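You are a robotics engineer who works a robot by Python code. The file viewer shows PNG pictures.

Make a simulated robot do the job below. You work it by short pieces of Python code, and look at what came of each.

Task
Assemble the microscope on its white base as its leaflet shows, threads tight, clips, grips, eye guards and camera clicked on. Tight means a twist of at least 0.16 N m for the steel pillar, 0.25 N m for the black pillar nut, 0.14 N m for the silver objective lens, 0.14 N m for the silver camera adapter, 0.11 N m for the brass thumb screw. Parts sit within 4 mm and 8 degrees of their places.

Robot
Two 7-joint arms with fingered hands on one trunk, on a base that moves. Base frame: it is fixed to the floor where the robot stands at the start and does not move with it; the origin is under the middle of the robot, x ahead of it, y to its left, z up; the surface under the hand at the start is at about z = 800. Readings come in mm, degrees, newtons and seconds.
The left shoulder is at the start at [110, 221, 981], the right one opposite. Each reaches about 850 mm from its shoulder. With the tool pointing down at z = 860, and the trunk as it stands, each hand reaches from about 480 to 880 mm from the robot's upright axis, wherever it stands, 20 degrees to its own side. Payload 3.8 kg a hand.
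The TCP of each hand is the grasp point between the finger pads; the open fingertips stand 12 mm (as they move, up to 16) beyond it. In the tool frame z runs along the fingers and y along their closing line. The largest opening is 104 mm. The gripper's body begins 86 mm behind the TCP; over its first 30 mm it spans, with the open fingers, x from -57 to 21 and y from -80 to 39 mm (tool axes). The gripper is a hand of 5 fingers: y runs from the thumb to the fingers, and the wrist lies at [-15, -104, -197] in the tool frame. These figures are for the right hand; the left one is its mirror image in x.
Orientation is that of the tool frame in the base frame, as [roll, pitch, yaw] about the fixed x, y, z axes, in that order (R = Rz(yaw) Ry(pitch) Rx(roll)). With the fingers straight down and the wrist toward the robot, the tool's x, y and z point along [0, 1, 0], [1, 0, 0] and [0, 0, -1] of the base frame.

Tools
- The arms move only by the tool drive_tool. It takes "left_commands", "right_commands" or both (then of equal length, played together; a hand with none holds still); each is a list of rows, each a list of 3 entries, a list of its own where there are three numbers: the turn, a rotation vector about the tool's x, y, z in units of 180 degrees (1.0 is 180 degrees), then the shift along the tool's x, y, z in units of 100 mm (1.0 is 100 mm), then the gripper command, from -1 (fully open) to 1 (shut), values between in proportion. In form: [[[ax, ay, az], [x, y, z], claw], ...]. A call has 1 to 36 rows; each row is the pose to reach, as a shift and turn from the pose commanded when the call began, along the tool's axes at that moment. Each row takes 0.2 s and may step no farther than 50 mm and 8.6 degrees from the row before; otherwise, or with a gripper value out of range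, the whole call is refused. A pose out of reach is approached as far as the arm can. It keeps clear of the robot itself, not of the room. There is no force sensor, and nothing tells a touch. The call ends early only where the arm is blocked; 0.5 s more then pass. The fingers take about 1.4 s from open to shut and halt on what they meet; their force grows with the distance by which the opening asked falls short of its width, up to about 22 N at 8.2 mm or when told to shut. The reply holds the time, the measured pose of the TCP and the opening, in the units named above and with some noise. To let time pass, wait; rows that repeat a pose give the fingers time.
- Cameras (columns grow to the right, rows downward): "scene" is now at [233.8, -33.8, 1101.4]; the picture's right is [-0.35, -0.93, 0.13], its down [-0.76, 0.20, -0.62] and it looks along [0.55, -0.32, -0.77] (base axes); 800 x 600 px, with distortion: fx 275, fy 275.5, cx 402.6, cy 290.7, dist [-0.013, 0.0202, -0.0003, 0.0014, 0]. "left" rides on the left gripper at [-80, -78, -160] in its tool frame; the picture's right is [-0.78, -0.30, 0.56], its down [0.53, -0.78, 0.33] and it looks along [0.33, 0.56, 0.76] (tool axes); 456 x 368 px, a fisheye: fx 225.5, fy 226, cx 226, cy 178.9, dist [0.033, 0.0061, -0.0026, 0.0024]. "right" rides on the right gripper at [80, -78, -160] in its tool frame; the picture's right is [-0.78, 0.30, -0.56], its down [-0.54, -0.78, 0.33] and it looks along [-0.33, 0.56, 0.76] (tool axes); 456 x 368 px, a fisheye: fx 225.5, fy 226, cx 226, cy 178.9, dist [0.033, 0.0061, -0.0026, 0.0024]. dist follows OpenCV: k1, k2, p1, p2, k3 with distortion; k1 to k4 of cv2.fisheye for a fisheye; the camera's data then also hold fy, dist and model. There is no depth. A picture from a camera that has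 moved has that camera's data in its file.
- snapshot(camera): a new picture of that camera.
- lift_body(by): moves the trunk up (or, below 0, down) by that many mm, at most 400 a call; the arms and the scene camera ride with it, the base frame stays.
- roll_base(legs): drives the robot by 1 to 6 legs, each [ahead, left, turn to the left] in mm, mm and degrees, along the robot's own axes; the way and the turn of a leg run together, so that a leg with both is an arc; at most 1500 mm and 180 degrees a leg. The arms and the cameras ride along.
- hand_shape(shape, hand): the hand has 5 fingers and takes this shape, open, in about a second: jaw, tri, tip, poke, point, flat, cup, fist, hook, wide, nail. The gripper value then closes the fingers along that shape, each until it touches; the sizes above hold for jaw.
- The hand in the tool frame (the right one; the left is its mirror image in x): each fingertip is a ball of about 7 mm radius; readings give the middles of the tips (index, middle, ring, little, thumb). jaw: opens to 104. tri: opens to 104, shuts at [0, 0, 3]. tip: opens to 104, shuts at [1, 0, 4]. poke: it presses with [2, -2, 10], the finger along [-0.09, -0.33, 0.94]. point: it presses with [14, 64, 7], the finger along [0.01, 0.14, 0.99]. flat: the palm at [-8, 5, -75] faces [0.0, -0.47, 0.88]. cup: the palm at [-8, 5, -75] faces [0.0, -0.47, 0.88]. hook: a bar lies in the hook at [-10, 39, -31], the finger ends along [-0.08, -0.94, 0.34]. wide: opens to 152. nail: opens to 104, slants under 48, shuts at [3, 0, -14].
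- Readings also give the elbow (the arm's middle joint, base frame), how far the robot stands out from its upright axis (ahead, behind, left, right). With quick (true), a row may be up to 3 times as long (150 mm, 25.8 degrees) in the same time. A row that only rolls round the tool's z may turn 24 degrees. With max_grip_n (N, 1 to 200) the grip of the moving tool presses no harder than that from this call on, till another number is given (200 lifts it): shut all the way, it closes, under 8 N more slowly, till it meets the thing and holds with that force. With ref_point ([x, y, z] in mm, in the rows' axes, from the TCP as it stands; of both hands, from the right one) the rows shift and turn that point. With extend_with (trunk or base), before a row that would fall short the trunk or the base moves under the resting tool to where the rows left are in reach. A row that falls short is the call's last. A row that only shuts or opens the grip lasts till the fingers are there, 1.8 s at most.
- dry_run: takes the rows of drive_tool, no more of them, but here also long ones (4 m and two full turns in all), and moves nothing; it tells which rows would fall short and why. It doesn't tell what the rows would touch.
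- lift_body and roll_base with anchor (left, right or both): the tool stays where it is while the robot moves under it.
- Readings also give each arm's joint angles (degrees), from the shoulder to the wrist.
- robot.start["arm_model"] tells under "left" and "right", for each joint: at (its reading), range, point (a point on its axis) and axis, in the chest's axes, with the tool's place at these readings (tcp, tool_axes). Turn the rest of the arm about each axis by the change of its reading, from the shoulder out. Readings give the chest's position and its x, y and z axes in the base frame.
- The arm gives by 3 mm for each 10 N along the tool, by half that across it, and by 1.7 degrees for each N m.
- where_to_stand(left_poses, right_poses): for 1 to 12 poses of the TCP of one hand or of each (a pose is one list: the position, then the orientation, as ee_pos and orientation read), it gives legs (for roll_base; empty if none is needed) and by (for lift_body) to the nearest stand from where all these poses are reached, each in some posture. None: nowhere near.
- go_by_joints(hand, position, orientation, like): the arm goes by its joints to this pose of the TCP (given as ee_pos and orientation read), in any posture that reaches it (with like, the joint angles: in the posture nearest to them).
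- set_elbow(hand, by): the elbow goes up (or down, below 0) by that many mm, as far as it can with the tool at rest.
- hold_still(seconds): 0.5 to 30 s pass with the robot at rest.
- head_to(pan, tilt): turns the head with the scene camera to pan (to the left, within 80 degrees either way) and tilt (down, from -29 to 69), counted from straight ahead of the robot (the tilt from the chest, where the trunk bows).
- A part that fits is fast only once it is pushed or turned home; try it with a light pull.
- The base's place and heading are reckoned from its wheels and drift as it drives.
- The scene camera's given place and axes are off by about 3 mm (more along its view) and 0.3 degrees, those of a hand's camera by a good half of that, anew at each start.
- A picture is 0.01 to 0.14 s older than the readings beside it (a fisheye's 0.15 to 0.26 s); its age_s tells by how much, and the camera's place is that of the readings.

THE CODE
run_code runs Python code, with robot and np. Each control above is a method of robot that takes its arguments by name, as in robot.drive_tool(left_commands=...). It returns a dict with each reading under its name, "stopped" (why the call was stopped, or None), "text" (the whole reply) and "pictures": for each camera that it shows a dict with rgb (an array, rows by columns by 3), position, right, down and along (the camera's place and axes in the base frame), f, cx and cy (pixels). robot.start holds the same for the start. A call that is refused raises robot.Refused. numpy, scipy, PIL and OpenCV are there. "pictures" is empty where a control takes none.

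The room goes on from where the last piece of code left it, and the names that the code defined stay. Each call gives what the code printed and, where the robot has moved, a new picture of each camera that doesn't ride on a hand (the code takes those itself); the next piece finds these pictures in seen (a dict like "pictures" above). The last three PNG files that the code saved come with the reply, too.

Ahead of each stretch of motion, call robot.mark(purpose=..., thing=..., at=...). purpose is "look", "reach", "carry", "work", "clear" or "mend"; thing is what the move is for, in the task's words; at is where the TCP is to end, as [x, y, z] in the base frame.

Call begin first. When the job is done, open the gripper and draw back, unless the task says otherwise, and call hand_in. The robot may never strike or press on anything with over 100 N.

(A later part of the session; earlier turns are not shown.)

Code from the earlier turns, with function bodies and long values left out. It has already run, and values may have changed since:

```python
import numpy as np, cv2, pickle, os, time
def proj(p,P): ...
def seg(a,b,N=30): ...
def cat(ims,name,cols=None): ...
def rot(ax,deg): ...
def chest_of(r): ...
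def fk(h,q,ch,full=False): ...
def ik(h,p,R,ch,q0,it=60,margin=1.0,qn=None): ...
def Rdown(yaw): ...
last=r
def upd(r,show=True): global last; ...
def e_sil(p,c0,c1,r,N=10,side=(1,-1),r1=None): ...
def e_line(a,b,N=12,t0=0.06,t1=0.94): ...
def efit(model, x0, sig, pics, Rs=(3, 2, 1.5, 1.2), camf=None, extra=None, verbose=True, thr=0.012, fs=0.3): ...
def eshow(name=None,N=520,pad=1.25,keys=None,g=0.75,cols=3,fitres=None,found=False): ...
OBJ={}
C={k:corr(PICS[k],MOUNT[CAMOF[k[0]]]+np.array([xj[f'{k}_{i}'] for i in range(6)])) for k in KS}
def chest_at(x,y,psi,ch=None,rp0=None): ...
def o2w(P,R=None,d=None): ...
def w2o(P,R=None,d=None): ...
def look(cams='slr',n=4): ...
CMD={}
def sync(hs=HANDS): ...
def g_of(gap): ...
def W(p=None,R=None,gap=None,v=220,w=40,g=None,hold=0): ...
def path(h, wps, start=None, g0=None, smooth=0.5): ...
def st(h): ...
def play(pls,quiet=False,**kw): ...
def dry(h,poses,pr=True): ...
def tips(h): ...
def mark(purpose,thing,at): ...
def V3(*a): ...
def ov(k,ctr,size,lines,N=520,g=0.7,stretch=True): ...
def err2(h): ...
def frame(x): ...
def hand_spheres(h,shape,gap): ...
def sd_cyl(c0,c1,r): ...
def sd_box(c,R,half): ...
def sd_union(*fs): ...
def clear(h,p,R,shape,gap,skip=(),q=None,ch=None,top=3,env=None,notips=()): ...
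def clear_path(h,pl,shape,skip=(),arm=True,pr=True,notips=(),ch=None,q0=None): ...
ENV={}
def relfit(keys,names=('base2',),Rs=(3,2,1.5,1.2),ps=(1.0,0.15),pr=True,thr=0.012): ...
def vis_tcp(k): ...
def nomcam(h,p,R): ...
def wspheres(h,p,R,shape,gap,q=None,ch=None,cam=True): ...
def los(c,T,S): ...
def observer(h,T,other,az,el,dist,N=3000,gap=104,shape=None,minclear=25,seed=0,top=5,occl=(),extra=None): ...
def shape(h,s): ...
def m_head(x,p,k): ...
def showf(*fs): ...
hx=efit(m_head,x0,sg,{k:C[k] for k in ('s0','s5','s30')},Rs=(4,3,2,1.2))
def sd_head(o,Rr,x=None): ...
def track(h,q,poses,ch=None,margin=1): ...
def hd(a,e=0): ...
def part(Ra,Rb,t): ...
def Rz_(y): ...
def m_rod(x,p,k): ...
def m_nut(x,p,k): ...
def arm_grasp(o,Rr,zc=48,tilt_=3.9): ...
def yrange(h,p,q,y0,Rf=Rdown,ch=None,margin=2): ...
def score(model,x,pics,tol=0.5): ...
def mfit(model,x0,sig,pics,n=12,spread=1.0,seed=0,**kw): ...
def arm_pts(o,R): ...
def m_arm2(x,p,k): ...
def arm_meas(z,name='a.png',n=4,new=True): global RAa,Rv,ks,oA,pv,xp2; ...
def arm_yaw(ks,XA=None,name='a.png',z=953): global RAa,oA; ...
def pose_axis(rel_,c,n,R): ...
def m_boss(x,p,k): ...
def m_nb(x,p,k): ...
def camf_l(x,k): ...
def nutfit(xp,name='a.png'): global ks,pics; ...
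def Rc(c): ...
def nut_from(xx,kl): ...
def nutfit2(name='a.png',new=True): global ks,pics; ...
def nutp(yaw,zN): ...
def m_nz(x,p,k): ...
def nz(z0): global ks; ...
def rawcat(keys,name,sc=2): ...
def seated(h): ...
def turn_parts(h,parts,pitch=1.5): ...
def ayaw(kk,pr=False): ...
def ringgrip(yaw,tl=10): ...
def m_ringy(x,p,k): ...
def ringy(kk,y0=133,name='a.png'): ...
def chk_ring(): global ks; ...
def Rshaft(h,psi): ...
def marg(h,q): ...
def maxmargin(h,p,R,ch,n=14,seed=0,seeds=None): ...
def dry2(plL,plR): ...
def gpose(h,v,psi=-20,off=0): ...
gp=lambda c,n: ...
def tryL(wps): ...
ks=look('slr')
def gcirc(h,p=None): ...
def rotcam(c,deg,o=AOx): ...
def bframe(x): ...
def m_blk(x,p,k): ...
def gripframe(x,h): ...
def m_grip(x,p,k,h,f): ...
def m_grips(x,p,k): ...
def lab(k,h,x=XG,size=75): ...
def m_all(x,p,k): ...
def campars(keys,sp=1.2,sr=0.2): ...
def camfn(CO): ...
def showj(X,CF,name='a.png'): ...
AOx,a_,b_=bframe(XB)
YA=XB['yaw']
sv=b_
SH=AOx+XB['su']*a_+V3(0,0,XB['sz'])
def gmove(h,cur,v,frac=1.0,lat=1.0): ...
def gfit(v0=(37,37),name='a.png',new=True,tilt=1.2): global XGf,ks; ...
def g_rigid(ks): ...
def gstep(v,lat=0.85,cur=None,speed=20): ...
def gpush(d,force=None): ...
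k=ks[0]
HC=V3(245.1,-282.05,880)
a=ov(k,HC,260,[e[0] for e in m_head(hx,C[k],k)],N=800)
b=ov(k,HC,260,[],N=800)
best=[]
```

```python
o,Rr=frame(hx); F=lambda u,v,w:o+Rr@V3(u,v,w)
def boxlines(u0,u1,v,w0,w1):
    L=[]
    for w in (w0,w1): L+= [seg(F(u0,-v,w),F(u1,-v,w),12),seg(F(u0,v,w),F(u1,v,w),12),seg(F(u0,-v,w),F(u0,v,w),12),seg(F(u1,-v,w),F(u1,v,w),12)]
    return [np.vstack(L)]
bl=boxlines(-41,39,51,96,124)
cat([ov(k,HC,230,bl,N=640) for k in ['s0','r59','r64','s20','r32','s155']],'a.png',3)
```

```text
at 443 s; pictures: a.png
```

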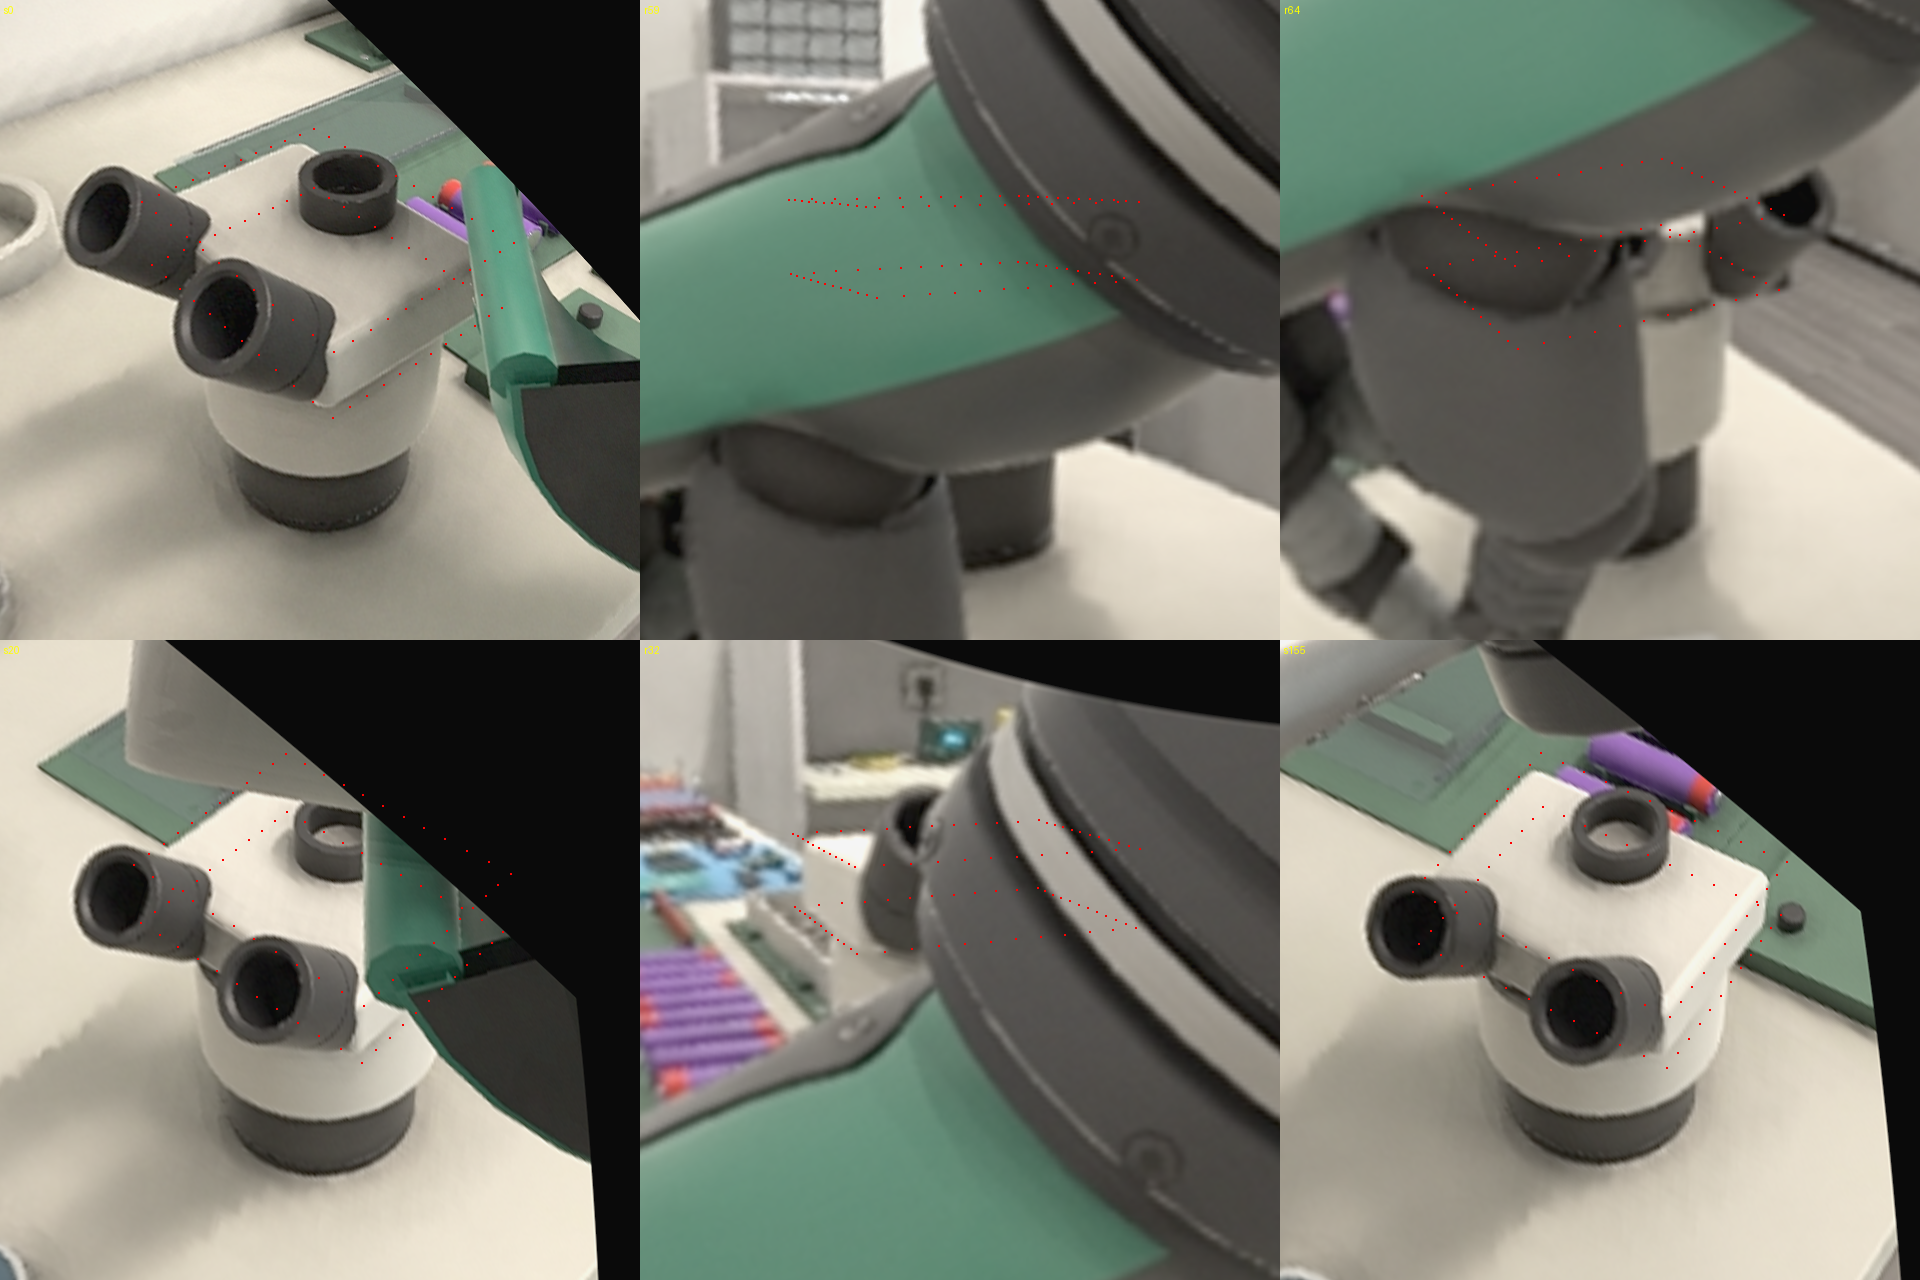

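```python
def m_box(x,p,k):
    o,Rr=frame(x); F=lambda u,v,w:o+Rr@V3(u,v,w); n=Rr[:,2]
    u0,u1,v,w0,w1=x['u0'],x['u1'],x['bv'],x['w0'],x['w1']
    E=[e_line(F(u0+3,-v+0.6,w1-0.6),F(u1-25,-v+0.6,w1-0.6),8), e_line(F(u0+5,v-0.6,w0+0.6),F(u1-4,v-0.6,w0+0.6),8), e_line(F(u0+0.6,-v+3,w1-0.6),F(u0+0.6,-v+14,w1-0.6),3)]
    if k!='s0': E+=[e_line(F(u0+0.6,10,w1-0.6),F(u0+0.6,v-3,w1-0.6),6), e_line(F(u0+0.6,v-0.6,w0+3),F(u0+0.6,v-0.6,w1-3),4)]
    E+=[e_line(F(u1-0.6,-14,w0+0.6),F(u1-0.6,6,w0+0.6),4), e_sil(p,F(0,0,x['nh']+3),F(0,0,x['nh']+22),x['br'],N=5)]
    return E
def m_hb(x,p,k): return m_head(x,p,k)+m_box(x,p,k)
relfit(['s155'],names=('head','ep2','base2'))
x0=dict(hx,u0=-36,u1=38,bv=48,w0=97,w1=125,z=798.5,nh=44,tz=141,pz=140)
CO={k:C[k] for k in ('s0','s155')}; c0,cs=campars(CO,0.7,0.1)
hx2=efit(m_hb,dict(x0,**c0),dict(cs,x=1,y=1,z=0.7,yaw=1,u0=2,u1=2,bv=2,w0=2,w1=2,nr=0.4,nh=2,br=1,tu=1,tv=0.5,tz=2,pu=1,pz=2,ph=1,pr=.5,tr=.5,ti=.5,pi=.5),CO,Rs=(4,3,2,1.2),camf=camfn(CO)); eshow('a.png',N=800)
```

```text
s155 [ 0.55 -0.87  1.67  0.12  0.18  0.35] n 241 / 322 med 0.24
x=245.05±0.59 y=-282.55±0.66 z=798.44±0.61 yaw=42.81±0.09 nr=37.96±0.12 nh=45.61±0.30 br=45.98±0.12 tu=63.65±0.21 tv=32.06±0.09 tz=139.57±0.34 tr=16.95±0.05 ti=11.81±0.05 pu=-12.18±0.18 pz=139.36±0.33 ph=13.11±0.16 pr=16.97±0.08 pi=12.24±0.08 u0=-31.13±0.21 u1=41.09±0.37 bv=49.17±0.13 w0=98.34±0.39 w1=125.23±0.33 s0_0=-0.54±0.50 s0_1=-0.34±0.50 s0_2=0.09±0.49 s0_3=0.03±0.06 s0_4=0.07±0.07 s0_5=0.12±0.07 s155_0=0.32±0.58 s155_1=0.29±0.57 s155_2=-0.24±0.58 s155_3=-0.04±0.06 s155_4=-0.08±0.06 s155_5=-0.09±0.07
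   {'s0': (177, 186, 0.13), 's155': (187, 196, 0.13)}
at 443 s; pictures: a.png
```

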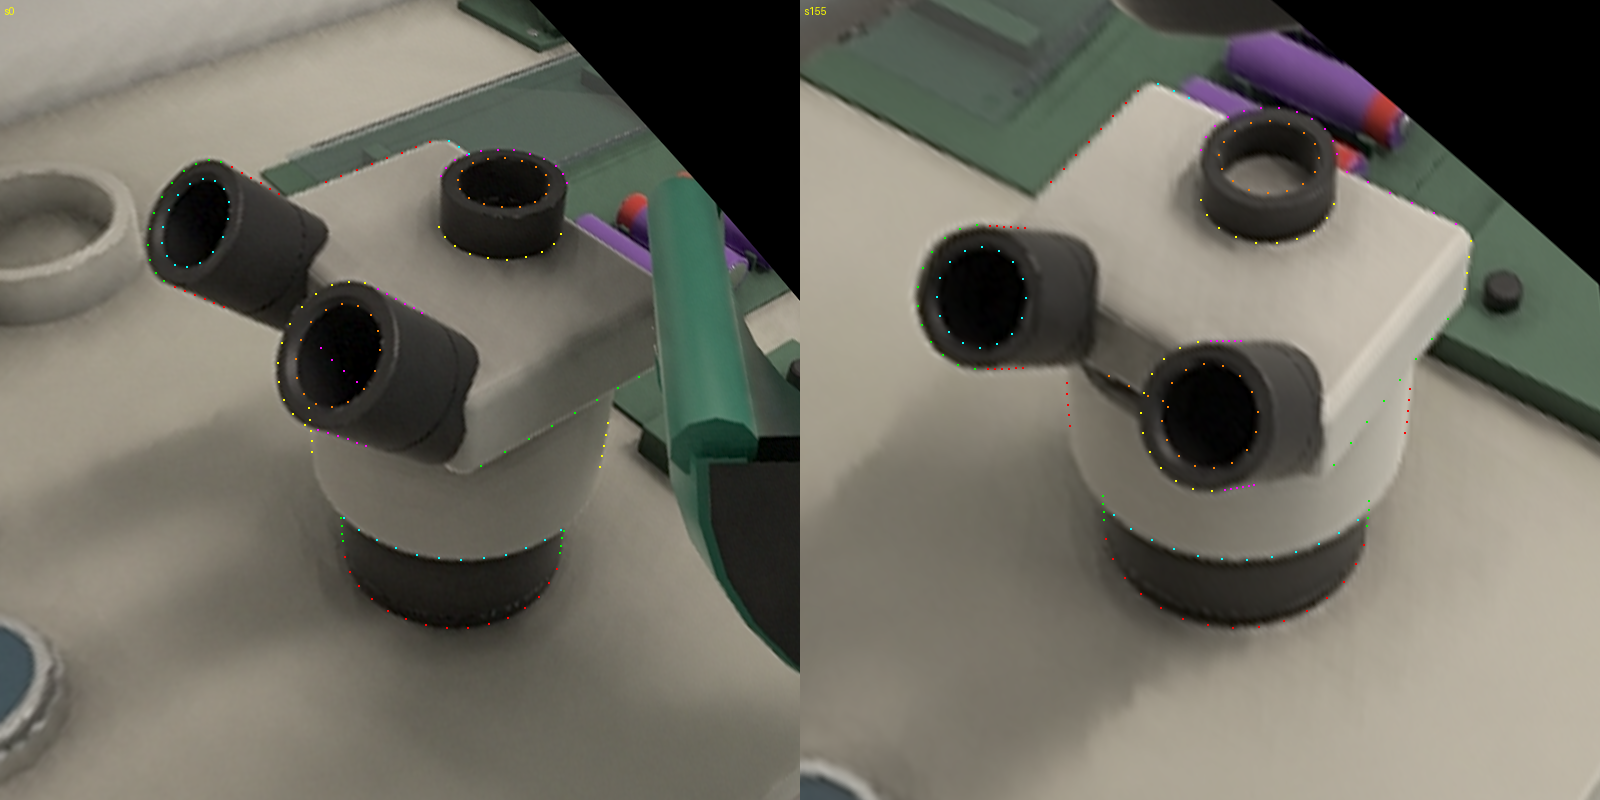

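```python
hx=dict({k:v for k,v in hx2.items() if not k.startswith(('s0_','s155_'))}); OBJ['head']=(m_head,hx,None,None)
showf(hand_spheres); showf(chest_at); showf(observer); showf(nomcam); showf(los); showf(shape)
o,Rr=frame(hx); ch=chest_of(last); print(ch[0], last['right_joint angles'])
RC=AOx+119.8*hd(YA); RT=AOx[2]+24.3; print(RC,RT)
pk=(o+Rr@V3(8,0,120),Rdown(hx['yaw']-90)); fin=(V3(RC[0],RC[1],RT-45.6+120)+8*hd(YA),Rdown(YA-90))
for dz in (0,50,100):
    c2=(ch[0]+V3(0,0,dz),)+tuple(ch[1:])
    for nm,(p,R) in (('pick',pk),('pick+60',(pk[0]+V3(0,0,60),pk[1])),('fin',fin),('fin+60',(fin[0]+V3(0,0,60),fin[1]))):
        print(dz,nm,maxmargin('right',p,R,c2,n=3))
```

```text
hand_spheres (h, shape, gap) :: f=((gap-16)/88.0); L={return ((np.array(a,float)*(1-f))+(np.array(b,float)*f))}; hy=((gap/2)+7); S=[]; N=[]; add={S.extend(o); N.extend(([nm]*len(o))); return None}; xi=dict('tip', 'nail', 'tri')['1', '1', '8.7'].get(shape,6); add('index',chain([(13, 28, -77),L(((xi+2),28,-30),((xi+2),43,-32)),L((xi,25,-9),(xi,54,-12))],[]+(10, 9.5, 8.5))); add('tipI',chain([L((xi,25,-9),(xi,54,-12)),(xi,hy,3.5)],[8.5,7],2)[1:]); add('thumb',chain([(5, -30, -92),L((3, -33, -52),(2, -44, -47)),L((1, -26, -18),(0, -55, -14))],[]+(15, 12, 9.5))); add('tipT',chain([L((1, -26, -18),(0, -55, -14)),(0,(-hy-1),2.5)],[9.5,7],2)[1:]); if_false(shape in ('tip', 'nail'))>530; add('middle',chain([]+((-8, 29, -80), (-9, 22, -36), (-9, -2, -38), (-9, -8, -55)),[]+(10, 9.5, 8.5, 7))); >722; @530; if_false(shape=='tri')>546; >548; @546; @548; xm=-11; add('middle',chain([(-8, 29, -80),L((-9, 43, -35),(-9, 60, -39)),L((xm,29,-9),(xm,63,-12))],[]+(10, 9.5, 8.5))); add('tipM',chain([L((xm,29,-9),(xm,63,-12)),(xm,hy,4)],[8.5,7],2)[1:]); @722; if_false(shape in ('jaw', 'wide'))>912; add('ring',chain([(-29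, 26, -78),L((-29, 40, -35),(-29, 58, -40)),L((-28, 28, -11),(-28, 62, -15)),(-28,(hy+1),0)],[]+(10, 9.5, 8.5, 7))); add('little',chain([(-48, 21, -73),L((-46, 32, -42),(-46, 45, -48)),(-43,(hy+1),(-12-(7*f)))],[]+(10, 9, 7))); >1004; @912; add('ring',chain([]+((-29, 26, -78), (-28, 22, -34), (-26, -2, -38), (-25, -7, -55)),[]+(10, 9.5, 8.5, 7))); add('little',chain([]+((-48, 21, -73), (-43, 16, -36), (-39, -4, -42), (-36, -9, -57)),[]+(10, 9, 8, 7))); @1004; @1008; x0=next(((10, 2), (-6, -9), (-24, -20), (-44, -32)))#0; x1=#1; add('palm',chain([(x0,18,-84),((((x0+x1)/2)-1),-16,-100),(x1,-48,-119)],[]+(14, 15, 16),3)); >1008; @1106; ((10, 2), (-6, -9), (-24, -20), (-44, -32)); add('wrist',chain([(-15, -61, -139),(-15, -80, -165)],[33,35],2)); add('wrist',[np.array([]+(-15, -104, -197, 40.0))]); add('cam',(chain([(15, -85, -160),(70, -88, -172)],[8,7],3)+[np.array([]+(84, -86, -172, 26.0))])); S=np.array(S,float); if_false(h=='left')>1416; S[(:,0)]=(S[(:,0)]*=-1); @1416; return (S,np.array(N)) 

chest_at (x, y, psi, ch=None, rp0=None) :: if_true(ch)>48; ch; @48; ch=chest_of(last); if_not_none(rp0)>110; >112; @110; @112; Q=rot(Z_,(psi-rp0[2])); return (((Q@(ch[0]-np.r_[(rp0[:2],0)]))+np.array([x,y,0])),(Q@ch[1])) 

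observer (h, T, other, az, el, dist, N=3000, gap=104, shape=None, minclear=25, seed=0, top=5, occl=(), extra=None) :: rng=np.random.default_rng(seed); if_true(shape)>100; shape; @100; shape=SHAPE[h]; out=[]; env=dict(ENV,other=sd_spheres(other)); chn=chest_of(last); q0=np.array(last[(h+'_joint angles')]); p0=CMD[h]#0; R0=#1; T=np.array(T,float); @342; i=next(range(N)); a=np.radians(rng.uniform(*az)); e=np.radians(rng.uniform(*el)); d=rng.uniform(*dist); c=(T+(d*V3((np.cos(e)*np.cos(a)),(np.cos(e)*np.sin(a)),np.sin(e)))); if_false(los(c,T,other)<1)>794; >342; @794; if_false({@12; o=next(.0); YIELD_VALUE; ENV[o](np.linspace(c,T,40)[:-2]).min()<2; >12; @138; .0; return None; CALL_INTRINSIC_1}(occl()))>852; >342; @852; uv=V3(rng.uniform(40,416),rng.uniform(35,335)); pc=nomcam(h,np.zeros(3),np.eye(3)); if_false(np.hypot(*(uv-[226,179]))>205)>1104; >342; @1104; v=ray(pc,uv); R=((rot(unit((T-c)),rng.uniform(-60,60))@align((R0@v),(T-c)))@R0); p=(c-(R@P_CT[h])); if_false(los(c,T,wspheres(h,p,R,shape,gap,cam=False))<14)>1344; >342; @1344; cl=clear(h,p,R,shape,gap,env=env,top=1)[0]; if_false(cl[0]<minclear)>1402; >342; @1402; if_false(extra)>1742; >1744; @1742; @1744; ((((np.linalg.norm((p-p0))/150)+(np.degrees(np.linalg.norm(rvec((R@R0.T))))/40))+(d/100))+(np.degrees(e)/15))(((extra(p,R)+0),p,R,uv,np.degrees(a),np.degrees(e),d)); >342; @1854; out.append; out.sort(key={return o[0]}); res=[]; @1904; o=next(out[:150]); app chn; app q0; app 80; CALL_INTRINSIC_1; q=ik(*[h]+w2o(o[1],o[2]),{'margin',4})#0; e=#1; if_false(e>0.5)>2008; >1904; @2008; cl=clear(h,o[1],o[2],shape,gap,env=env,q=q,top=1)[0]; if_false(cl[0]<minclear)>2078; >1904; @2078; res.append(o); print((len(res)-1),round(o[0],2),o[1].round(),'z',o[2][(:,2)].round(2),'y',o[2][(:,1)].round(2),'uv',o[3].round(),'az el d',np.round(o[4:]),cl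); if_true(len(res)>=top)>2454; >1904; @2454; out[:150]; return res; @2460; any; return res 

nomcam (h, p, R) :: Rc=(R@R_CT[h]); return dict(position=(p+(R@P_CT[h])),right=Rc[(:,0)],down=Rc[(:,1)],along=Rc[(:,2)],f=225.5,fy=226,cx=226,cy=178.9,dist=np.array([]+(0.033, 0.0061, -0.0026, 0.0024)),model='fisheye') 

los (c, T, S) :: d=(T-c); t=np.clip((((S[(:,:3)]-c)@d)/(d@d)),0,1); return float((np.linalg.norm(((c+(t[(:,None)]*d))-S[(:,:3)]),axis=1)-S[(:,3)]).min()) 

shape (h, s) :: upd(robot.hand_shape(shape=s,hand=h)); SHAPE[h]=s; GRIP[h]=-1.0; return None 

[ 251.6  168.8 1252.3] [60.8, 20.9, -80.4, 95.0, 95.2, -44.7, 160.4]
[659.23 116.97 952.43] 976.7337873060352
0 pick []
0 pick+60 []
0 fin [(23, [95, 0, -92, 95, 85, -51, 12]), (9, [136, -14, -124, 95, 155, -17, -21]), (4, [109, -2, -103, 95, -82, 39, -168])]
0 fin+60 [(23, [108, 0, -93, 94, 99, -49, 10]), (2, [110, 0, -94, 94, -79, 48, -170])]
50 pick [(3, [98, 109, -139, 141, 14, -44, 68]), (3, [22, 103, -70, 141, 3, -41, 95]), (3, [-35, 5, 24, 141, 23, -69, -7])]
50 pick+60 []
50 fin [(22, [91, -1, -97, 94, 80, -47, 13]), (6, [109, -5, -111, 94, -83, 31, -166]), (4, [132, -18, -128, 94, 160, -11, -26])]
50 fin+60 [(23, [96, 0, -91, 95, 86, -52, 12]), (8, [136, -13, -123, 95, 156, -18, -21]), (4, [109, -2, -101, 95, -82, 41, -168])]
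100 pick [(11, [85, 96, -136, 133, -2, -41, 90]), (11, [18, 94, -71, 133, -5, -42, 98]), (11, [-39, 13, 19, 133, 22, -57, 0])]
100 pick+60 [(2, [104, 114, -142, 142, -161, 46, -120]), (2, [98, 111, -137, 142, 17, -45, 65]), (2, [24, 104, -71, 142, 6, -41, 94])]
100 fin [(23, [78, 0, -94, 92, 69, -50, 10]), (8, [111, -11, -121, 92, -81, 20, -164]), (1, [126, -22, -133, 92, 162, -7, -31])]
100 fin+60 [(22, [92, -1, -96, 95, 81, -48, 13]), (5, [109, -4, -109, 94, -83, 32, -167]), (4, [133, -17, -128, 95, 160, -12, -26])]
at 443 s; pictures: none, as the robot has not moved
```

```python
def sd_head(o,Rr,x=None):
    x=x or hx; F=lambda u,v,w:o+Rr@V3(u,v,w); d=Rr@V3(0.7071,0,0.7071)
    return sd_union(sd_cyl(F(0,0,0),F(0,0,46),38),sd_cyl(F(0,0,45.6),F(0,0,99),46),sd_box(F(5,0,111.7),Rr,V3(36.1,49.2,13.5)),
        sd_cyl(F(x['tu'],x['tv'],x['tz']),F(x['tu'],x['tv'],x['tz'])-d*40,17),sd_cyl(F(x['tu'],-x['tv'],x['tz']),F(x['tu'],-x['tv'],x['tz'])-d*40,17),sd_cyl(F(x['pu'],0,120),F(x['pu'],0,x['pz']),17))
ENV['head']=sd_head(o,Rr)
for s,nm in ((1,'gripL'),(-1,'gripR')): ENV[nm]=sd_cyl(SH+s*sv*23,SH+s*sv*42,21)
pk=(o+Rr@V3(4.7,0,116.5),Rdown(hx['yaw']+180)); fin=(V3(RC[0],RC[1],RT-45.6+116.5)+4.7*hd(YA),Rdown(YA+180))
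for nm,(p,R) in (('pick',pk),('pick+60',(pk[0]+V3(0,0,60),pk[1])),('fin',fin),('fin+60',(fin[0]+V3(0,0,60),fin[1]))):
    r=maxmargin('right',p,R,ch,n=6); print(nm,r)
    for m,q in r[:2]:
        S=wspheres('right',p,R,'tri',72,q=np.array(q,float)); print('   los',round(los(C[ks[0]]['position'],RC+V3(-45,0,24),S)), 'elbow',o2w(fk('right',np.array(q,float),ch,True)[2][3],np.eye(3))[0].round())
for g in (72,90): print(clear('right',*pk,'tri',g),clear('right',*pk,'tri',g,notips=('head',)))
```

```text
pick [(8, [111, 67, -138, 136, -119, 99, -14]), (8, [98, 71, -125, 136, 58, -104, 163]), (8, [-9, -15, 5, 136, 125, 107, -119])]
   los 235 elbow [  46. -303. 1270.]
   los 235 elbow [  31. -299. 1243.]
pick+60 [(4, [118, 73, -133, 140, -112, 107, -20]), (4, [118, 73, -134, 140, 68, -107, 160]), (3, [-1, -20, 5, 140, -64, -112, 48])]
   los 235 elbow [  18. -292. 1276.]
   los 235 elbow [  17. -292. 1276.]
fin []
fin+60 [(1, [117, -22, -94, 85, 79, -93, 111]), (1, [116, -22, -94, 85, -101, 93, -69])]
   los 82 elbow [ 395.  -84. 1354.]
   los 82 elbow [ 396.  -85. 1350.]
[(-1.2, 'head', 'index'), (103.9, 'desk', 'tipM'), (123.0, 'lens', 'tipT')] [(-1.2, 'head', 'index'), (103.9, 'desk', 'tipM'), (123.0, 'lens', 'tipT')]
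[(2.3, 'head', 'index'), (103.9, 'desk', 'tipM'), (117.5, 'lens', 'tipT')] [(2.3, 'head', 'index'), (103.9, 'desk', 'tipM'), (117.5, 'lens', 'tipT')]
at 443 s; pictures: none, as the robot has not moved
```

```python
def headgrasp(o,Rr,lean,ut=8,w=118):
    R=rot(Rr[:,1],-lean)@Rr@Rdown(-90)
    return o+Rr@V3(ut,0,w),R
oF=V3(RC[0],RC[1],RT-45.6); RF=Rz_(YA)
print(headgrasp(o,Rr,15)[1][:,2]@Rr[:,0])
for dz in (0,70,125):
    c2=(ch[0]+V3(0,0,dz),)+tuple(ch[1:])
    for lean in (0,12,24):
        out=[]
        for oo,RR_ in ((o,Rr),(o+V3(0,0,35),Rr),(oF,RF),(oF+V3(0,0,70),RF)):
            r=maxmargin('right',*headgrasp(oo,RR_,lean),c2,seeds=[np.array([85,60,-110,125,10,-45,85.]),np.array([90,5,-95,95,80,-50,12.])]); out.append(r[0] if r else None)
        print(dz,lean,out)
```

```text
0.25881904510252074
0 0 [None, None, (23, [93, 0, -91, 95, 83, -53, 12]), (23, [111, 0, -95, 94, 103, -48, 9])]
0 12 [(2, [82, 117, -116, 142, 40, -30, 55]), None, (23, [89, 0, -88, 88, 96, -54, 3]), (23, [106, 0, -93, 87, 115, -50, 1])]
0 24 [(8, [72, 117, -110, 136, 68, -14, 35]), (5, [79, 123, -108, 139, 80, -22, 25]), (22, [95, -1, -97, 80, 122, -49, -8]), (22, [101, -1, -91, 80, 125, -55, -5])]
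70 0 [(7, [75, 100, -123, 137, 4, -42, 84]), (2, [79, 107, -121, 142, 14, -43, 74]), (22, [87, -1, -97, 93, 76, -47, 13]), (23, [93, 0, -91, 95, 83, -53, 12])]
70 12 [(11, [73, 104, -120, 133, 8, -24, 86]), (6, [77, 111, -119, 138, 25, -26, 69]), (23, [83, 0, -93, 86, 92, -49, 1]), (23, [89, 0, -88, 88, 96, -54, 3])]
70 24 [(18, [74, 106, -123, 126, 15, -7, 85]), (13, [66, 111, -110, 131, 40, -8, 63]), (21, [78, -2, -90, 78, 104, -54, -8]), (22, [95, -1, -97, 80, 122, -49, -8])]
125 0 [(16, [69, 90, -124, 128, -8, -41, 100]), (10, [73, 96, -124, 134, -1, -41, 90]), (22, [77, -1, -97, 90, 68, -47, 10]), (22, [94, -1, -101, 94, 82, -43, 14])]
125 12 [(20, [68, 94, -124, 124, -16, -24, 112]), (14, [72, 101, -122, 130, -1, -24, 96]), (22, [77, -1, -97, 82, 89, -45, -2]), (23, [84, 0, -92, 87, 92, -50, 2])]
125 24 [(17, [73, 95, -130, 118, -53, -11, 155]), (20, [75, 102, -127, 123, -15, -7, 115]), (20, [73, -3, -93, 73, 103, -50, -13]), (22, [79, -1, -89, 78, 105, -55, -7])]
at 443 s; pictures: none, as the robot has not moved
```

```python
def bestviews(P,n=10,cams='slr'):
    best=[]
    for kk,c in C.items():
        if kk=='tmp' or 'rgb' not in c or kk[0] not in cams: continue
        d=P-c['position']; D_=np.linalg.norm(d)
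        uv=proj(c,P[None])[0]; H_,W_=c['rgb'].shape[:2]
        if d@c['along']>0 and 15<uv[0]<W_-15 and 15<uv[1]<H_-15: best.append((round(float(D_/c['f']),2),kk,c['position'].round()))
    best.sort(key=lambda t:t[0]); out=[]
    for b in best:
        if all(np.linalg.norm(b[2]-o[2])>25 for o in out): out.append(b)
    print([(b[0],b[1]) for b in out[:n]]); return [b[1] for b in out[:n]]
LP=V3(383,-201,808)
kk=bestviews(LP,12)
cat([ov(k,LP,90,[],N=400) for k in kk],'a.png',4)
TP=V3(567.2,-183.4,818)
kk=bestviews(TP,8)
cat([ov(k,TP,60,[],N=400) for k in kk],'b.png',4)
```

```text
[(1.03, 'r92'), (1.08, 'r83'), (1.12, 'r59'), (1.16, 'r28'), (1.16, 'r112'), (1.17, 'r91'), (1.2, 'r85'), (1.21, 'r81'), (1.22, 'r27'), (1.25, 'r113'), (1.27, 'r57'), (1.31, 'r82')]
[(0.55, 'r59'), (0.73, 'r143'), (0.79, 'r28'), (0.8, 'r57'), (0.83, 'r32'), (0.87, 'r27'), (0.88, 'l143'), (0.89, 'r141')]
at 443 s; pictures: a.png, b.png
```

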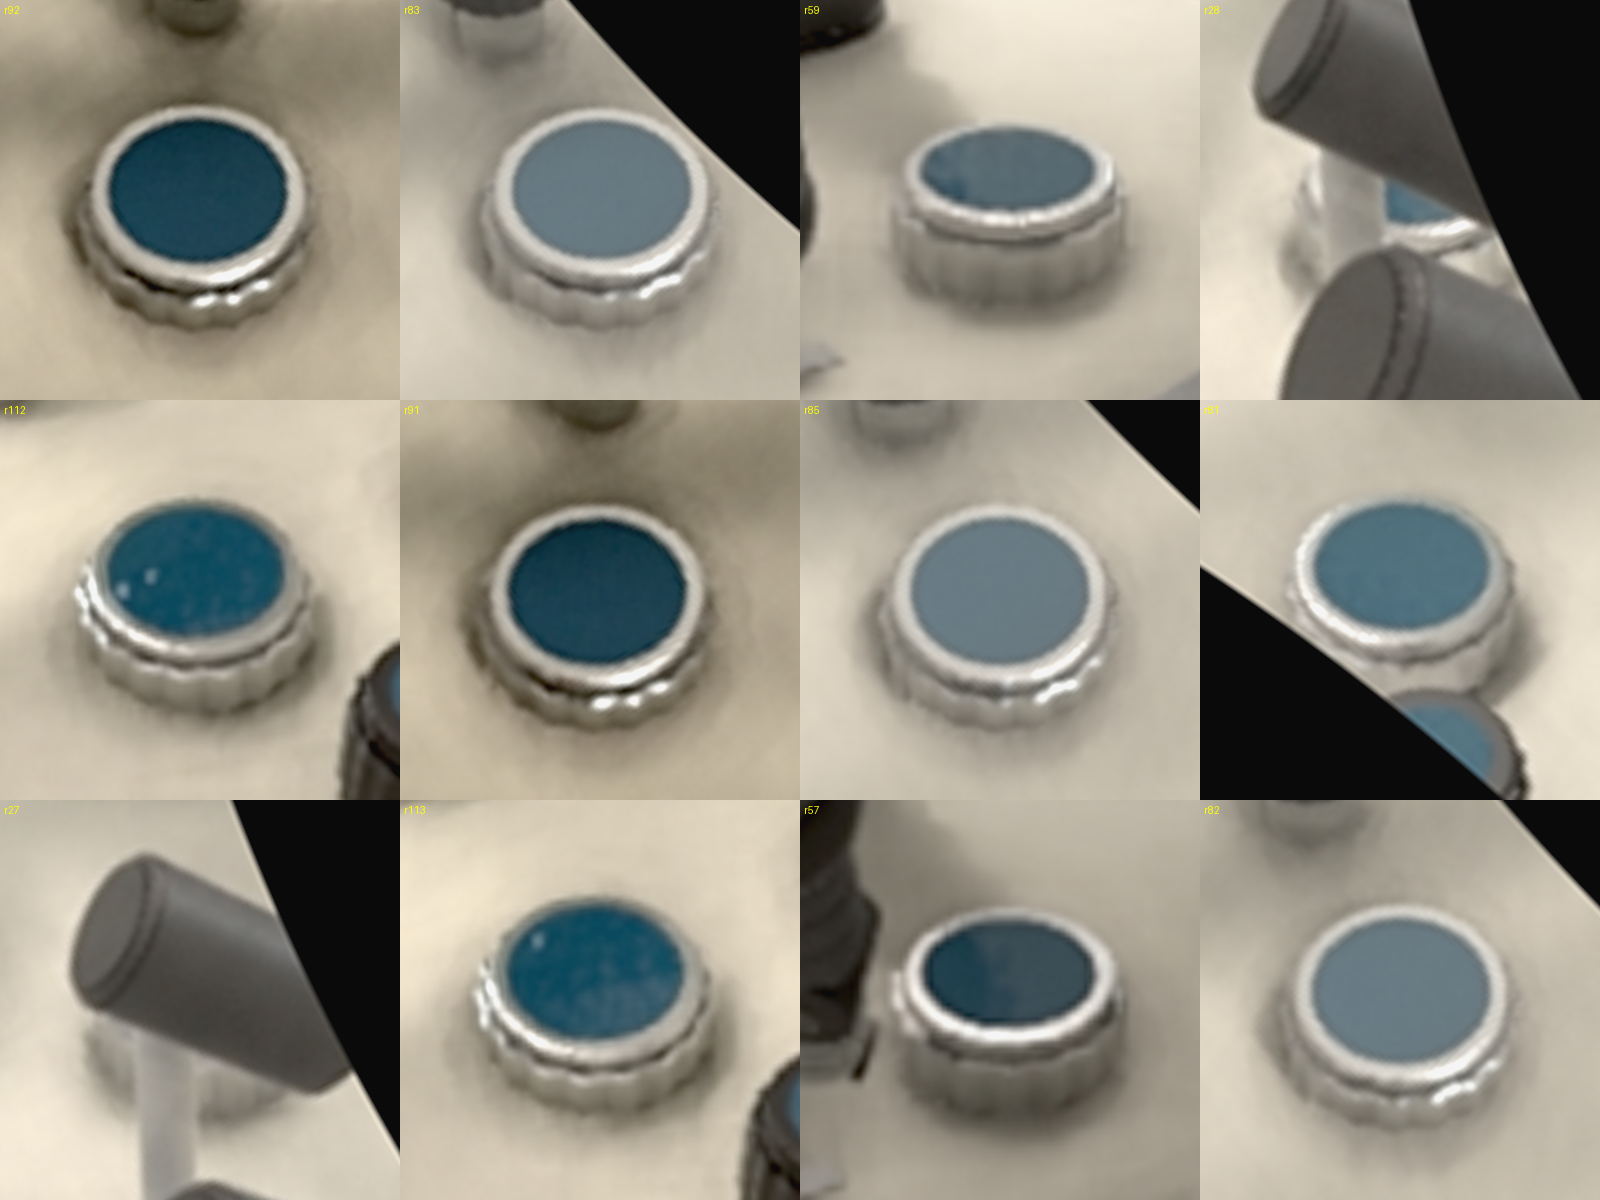

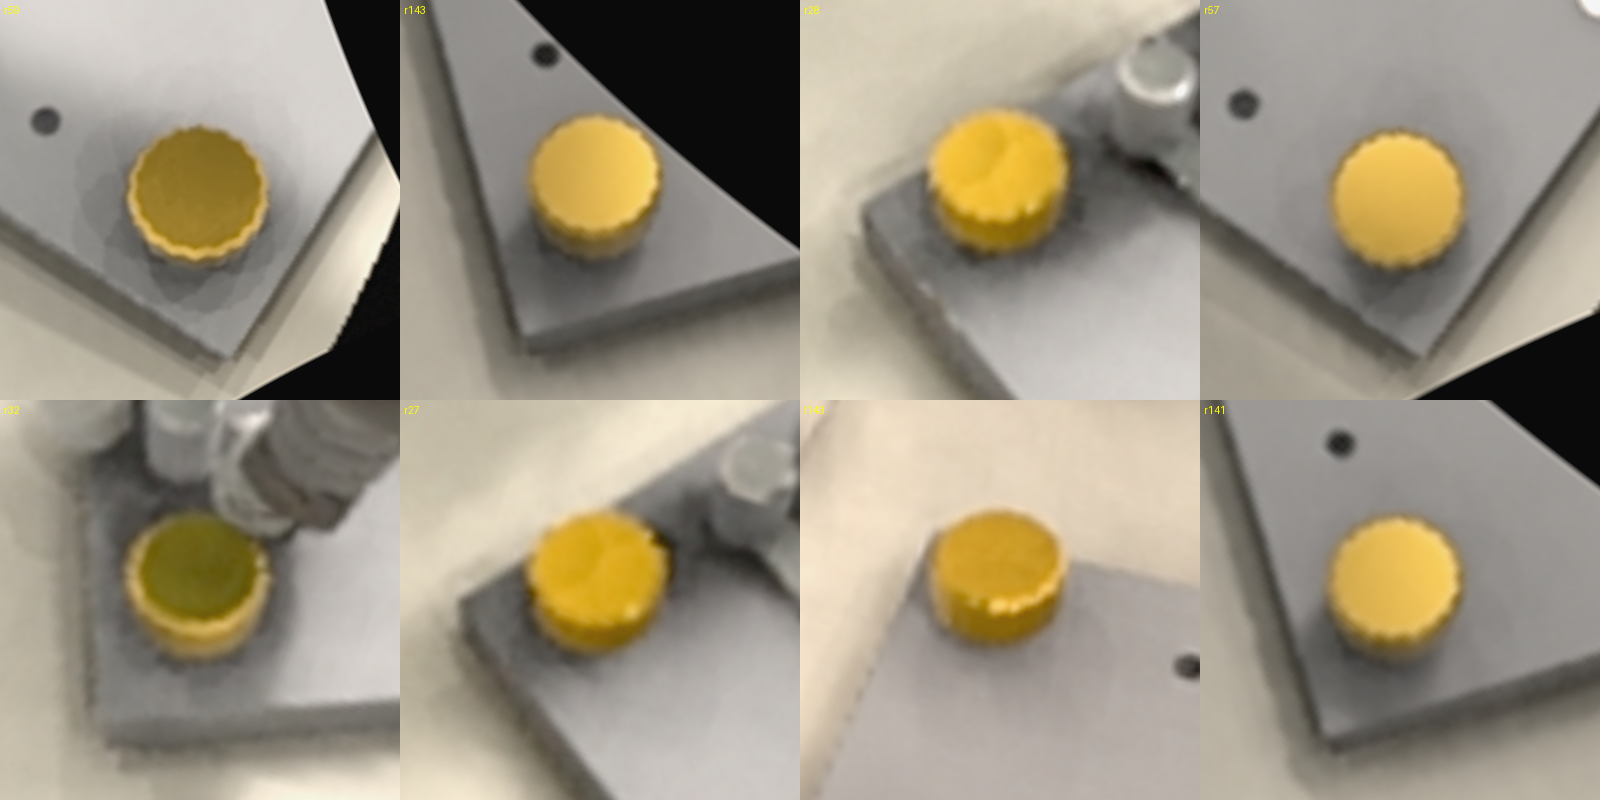

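```python
pL,RL=CMD['left']; pR,RR=CMD['right']
mark('clear','blue grips',pR-sv*45)
plL=path('left',[W(pL+sv*45+V3(0,0,5),RL,v=110)],g0=g_of(52)); plR=path('right',[W(pR-sv*45+V3(0,0,5),RR,v=110)],g0=g_of(52))
clear_path('left',plL,'tri'); clear_path('right',plR,'tri')
play({'left':[(pL-sv*1.5,RL,g_of(52))]+plL,'right':[(pR+sv*1.2,RR,g_of(52))]+plR},max_grip_n=200)
showf(upd); showf(sync)
```

```text
left clear [(5.4, 'gripL', 'tipM', 0), (16.2, 'arm', 'tipT', 0), (17.9, 'lampL', 'middle', 0), (27.3, 'nut', 'tipT', 0), (34.1, 'pillar', 'tipT', 0)] ik 0.1 rows 5
right clear [(5.9, 'gripR', 'tipM', 0), (12.6, 'arm', 'tipM', 0), (18.7, 'lampR', 'index', 0), (27.4, 'nut', 'tipT', 0), (34.2, 'pillar', 'tipT', 0)] ik 0.1 rows 5
l t 444.4 p [772.95 120.15 985.09] z [-0.751, -0.659, -0.036] yaw 125.6 err [-0.78  0.53 -1.87] [-0.18  0.05 -0.1 ] gap 52.1 q [91, 72, -115, 74, -34, 89, -97] elb [700, 416, 1236]
r t 444.4 p [646.55   6.28 989.29] z [0.729, 0.684, -0.013] yaw 135.2 err [-0.52  0.04  2.08] [0.22 0.07 0.07] gap 52.1 q [59, 29, -78, 102, 97, -46, 158] elb [211, -262, 1109]
upd (r, show=True) :: if_false('right_ee_pos' in r)>146; last=r; @92; k=next(r.items())#0; v=#1; if_true(k not in ('pictures', 'text'))>118; >92; @118; MAP_ADD; >92; @126; v; v={}; k=r.items(); k(k); @146; if_false(show)>372; if_false(r.get('stopped'))>234; print('STOPPED',r['stopped']); @234; if_true(r['text'].startswith('t: '))>330; >332; @330; @332; t0=''; if_false(t0)>372; print('TXT',t0); @372; return r; v; v=r['text'].split('\nt: ')[0]; k=LOG.append 

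sync (hs=('left', 'right')) :: @6; h=next(hs); CMD[h]=meas(h); >6; @52; hs; return None
at 444 s; pictures: scene
```

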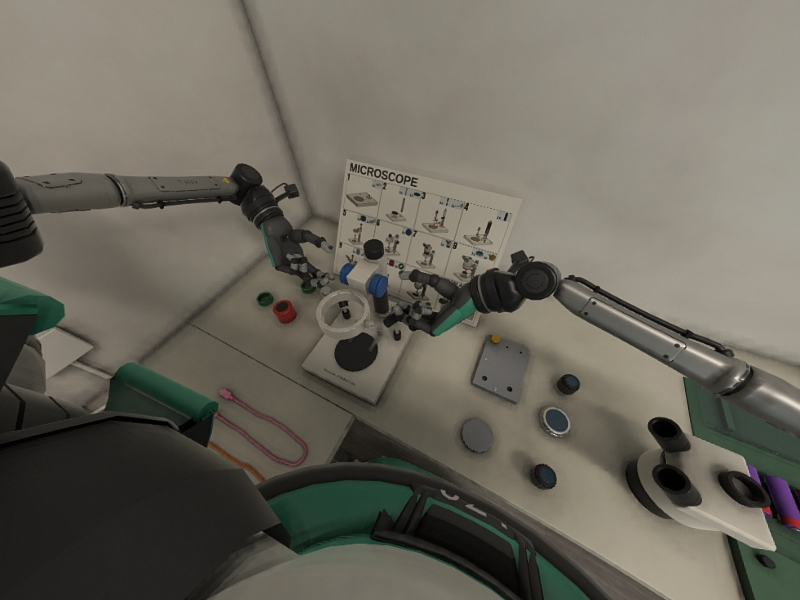

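```python
mark('reach','head',headgrasp(o,Rr,7)[0])
r=upd(robot.lift_body(by=120)); print(r['text'][:200])
for h in ('left','right'): CMD[h]=(CMD[h][0]+V3(0,0,120),CMD[h][1]); st(h)
ch=chest_of(last); print(ch[0])
ks=look('s'); relfit(ks,names=('base2','cam','ep2','head','blk'))
gH=headgrasp(o,Rr,7)
ENV['head']=sd_head(o,Rr)
pR,RR=CMD['right']
plR=path('right',[W(V3(520,-170,1060),part(RR,gH[1],0.5),v=220),W(gH[0]+V3(60,-15,95),gH[1]),W(gH[0]+V3(0,0,50),gH[1],v=120)])
clear_path('right',[(p,R,-1.4) for p,R,g in plR],'wide'); dry('right',plR+[gH+(0,)]); print(track('right',np.array(last['right_joint angles']),plR+[gH+(0,)]))
```

```text
t: 446.4
left_ee_pos: [773.6, 117.5, 1106.5]
left_orientation: [-92.2, -20.0, 131.6]
left_finger_gap: 52.1
left_shape: tri
left_fingertips: [[-9.3, 33.0, 4.4], [9.2, 32.9, 4.1], [25.2, -7.5, -56.0], [
l t 446.4 p [ 772.46  118.25 1104.89] z [-0.752, -0.658, -0.036] yaw 125.5 err [-1.27 -1.37 -2.07] [-0.1   0.11 -0.2 ] gap 52.1 q [54, 69, -68, 70, -49, 97, -90] elb [686, 420, 1305]
r t 446.4 p [ 645.95    7.27 1106.89] z [0.729, 0.684, -0.013] yaw 135.2 err [-1.13  1.04 -0.32] [0.14 0.   0.07] gap 52.1 q [41, 23, -59, 98, 85, -61, 156] elb [197, -208, 1174]
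[ 240.8  177.9 1374.4]
s156 [-1.16 -0.47 -1.05  0.05  0.05 -0.  ] n 355 / 439 med 0.14
right clear [(35.6, 'head', 'tipM', 21), (52.4, 'gripR', 'tipI', 0), (68.7, 'arm', 'tipI', 0), (82.9, 'nut', 'tipI', 0), (93.5, 'pillar', 'tipI', 0)] ik 0.0 rows 22
right dry: every row is in reach
(array([ 32.66,  90.77, -89.47, 124.88,  -8.3 , -31.24, 104.36]), np.float64(0.04868578084837034))
at 446 s; pictures: scene
```

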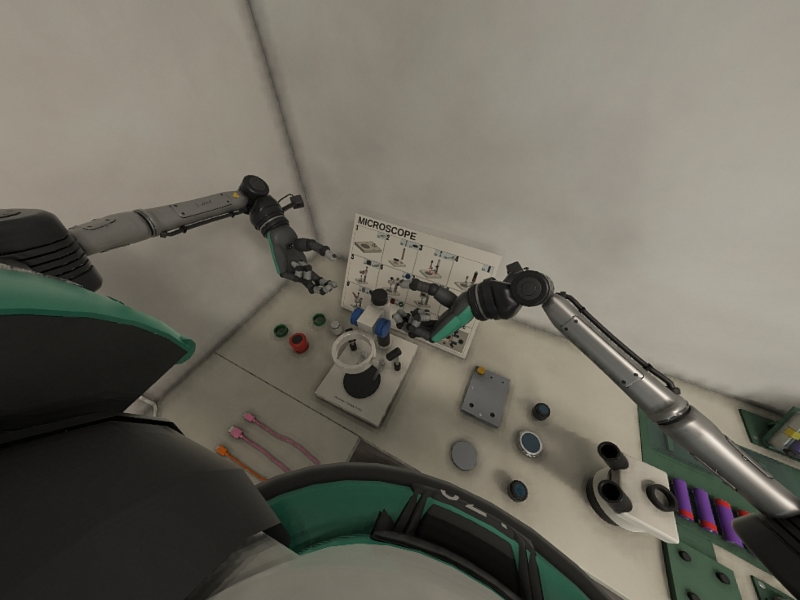

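```python
gF=headgrasp(oF,RF,7); qF=np.array([77,-1,-97,85,80,-45,3.])
qF,e=ik('right',*w2o(gF[0]+V3(0,0,50),gF[1]),ch,qF)
SR=wspheres('right',gF[0]+V3(0,0,50),gF[1],'wide',98,q=qF)
ENV['headF']=sd_union(sd_head(oF,RF),sd_head(oF+V3(0,0,60),RF))
res=observer('left',V3(RC[0],RC[1],RT+5),SR,(30,115),(0,22),(150,250),N=5000,gap=52,minclear=30,occl=('gripL',))
del ENV['headF']
```

```text
0 3.48 [588. 192. 969.] z [-0.81 -0.57  0.16] y [-0.35  0.23 -0.91] uv [358. 221.] az el d [ 35.   0. 150.] (32.1, 'headF', 'thumb')
1 4.07 [553. 219. 998.] z [-0.73 -0.55  0.41] y [-0.46 -0.06 -0.89] uv [404. 133.] az el d [ 56.   1. 154.] (59.0, 'headF', 'thumb')
2 4.12 [607. 212. 949.] z [-0.85 -0.5   0.16] y [-0.19  0.01 -0.98] uv [370. 201.] az el d [ 37.   3. 173.] (50.0, 'arm', 'tipT')
3 4.16 [578. 192. 925.] z [-0.74 -0.67  0.07] y [-0.06 -0.04 -1.  ] uv [389. 212.] az el d [ 53.   3. 158.] (52.4, 'arm', 'thumb')
4 4.23 [628. 211. 972.] z [-0.85 -0.53  0.04] y [-0.21  0.26 -0.94] uv [350. 214.] az el d [ 31.  10. 188.] (31.5, 'headF', 'thumb')
at 446 s; pictures: none, as the robot has not moved
```

```python
ob=res[2]
plL=path('left',[W(V3(735,200,1060),part(CMD['left'][1],ob[2],0.4),v=120),W(ob[1],ob[2],v=120)])
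clear_path('left',plL,'tri')
shape('right','wide'); st('right'); print(tips('right'))
plR=path('right',[W(V3(520,-170,1060),part(RR,gH[1],0.5),v=220),W(gH[0]+V3(60,-15,95),gH[1]),W(gH[0]+V3(0,0,42),gH[1],v=120,hold=0.2)])
dry2(plL,plR)
play({'left':plL,'right':plR})
ks=look('sr'); relfit(ks[:1],names=('base2','cam','ep2','blk')); relfit(ks[1:],names=('head','ep2'))
print(vis_tcp(ks[1])[0]-CMD['right'][0],np.mean([q[0] for q in err2('right')],0)); print(tips('right'))
k=ks[1]; cat([ov(k,HC+V3(0,0,40),260,[e[0] for e in m_hb(hx,C[k],k)],N=800),ov(ks[0],HC+V3(0,0,40),260,[],N=800)],'a.png',2)
```

```text
left clear [(29.0, 'arm', 'tipI', 8), (70.3, 'base', 'middle', 13), (70.7, 'gripL', 'tipI', 1), (83.2, 'nut', 'tipI', 0), (85.8, 'desk', 'middle', 13)] ik 0.0 rows 14
r t 447.3 p [ 647.14    8.08 1108.69] z [0.729, 0.684, -0.013] yaw 135.2 err [0.07 1.84 1.48] [0.14 0.   0.07] gap 148.8 q [41, 23, -59, 99, 85, -61, 156] elb [199, -209, 1174]
[[  6.1  81.1 -13. ]
 [-10.8  81.3 -11.5]
 [-28.9  74.1 -12.8]
 [-46.8  69.7 -29.9]
 [ -1.4 -81.9 -12.5]]
dry2: every row is in reach
l t 452.2 p [606.96 211.47 948.99] z [-0.853, -0.496, 0.161] yaw 176.7 err [-0.2  -0.42 -0.33] [ 0.09 -0.01  0.06] gap 52.1 q [24, 73, -75, 81, -38, 75, -132] elb [647, 472, 1277]
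r t 452.2 p [ 250.56 -277.04  957.99] z [0.087, 0.085, -0.993] yaw -47.4 err [-0.37  0.08 -0.45] [ 0.15  0.13 -0.18] gap 151.5 q [30, 98, -83, 132, 0, -31, 99] elb [-86, -224, 1386]
s157 [-1.33  0.49  0.13  0.07  0.06  0.02] n 216 / 286 med 0.16
r157 [-0.61  0.63 -1.51 -0.08  0.11 -0.06] n 160 / 210 med 0.23
[-0.9   0.94  1.73] [-0.32 -0.2   0.68]
[[  5.5  82.9 -13.7]
 [-10.4  83.  -13.1]
 [-27.4  84.1 -16.9]
 [-46.4  77.8 -38.1]
 [ -0.6 -83.7 -16.2]]
at 452 s; pictures: scene, a.png
```

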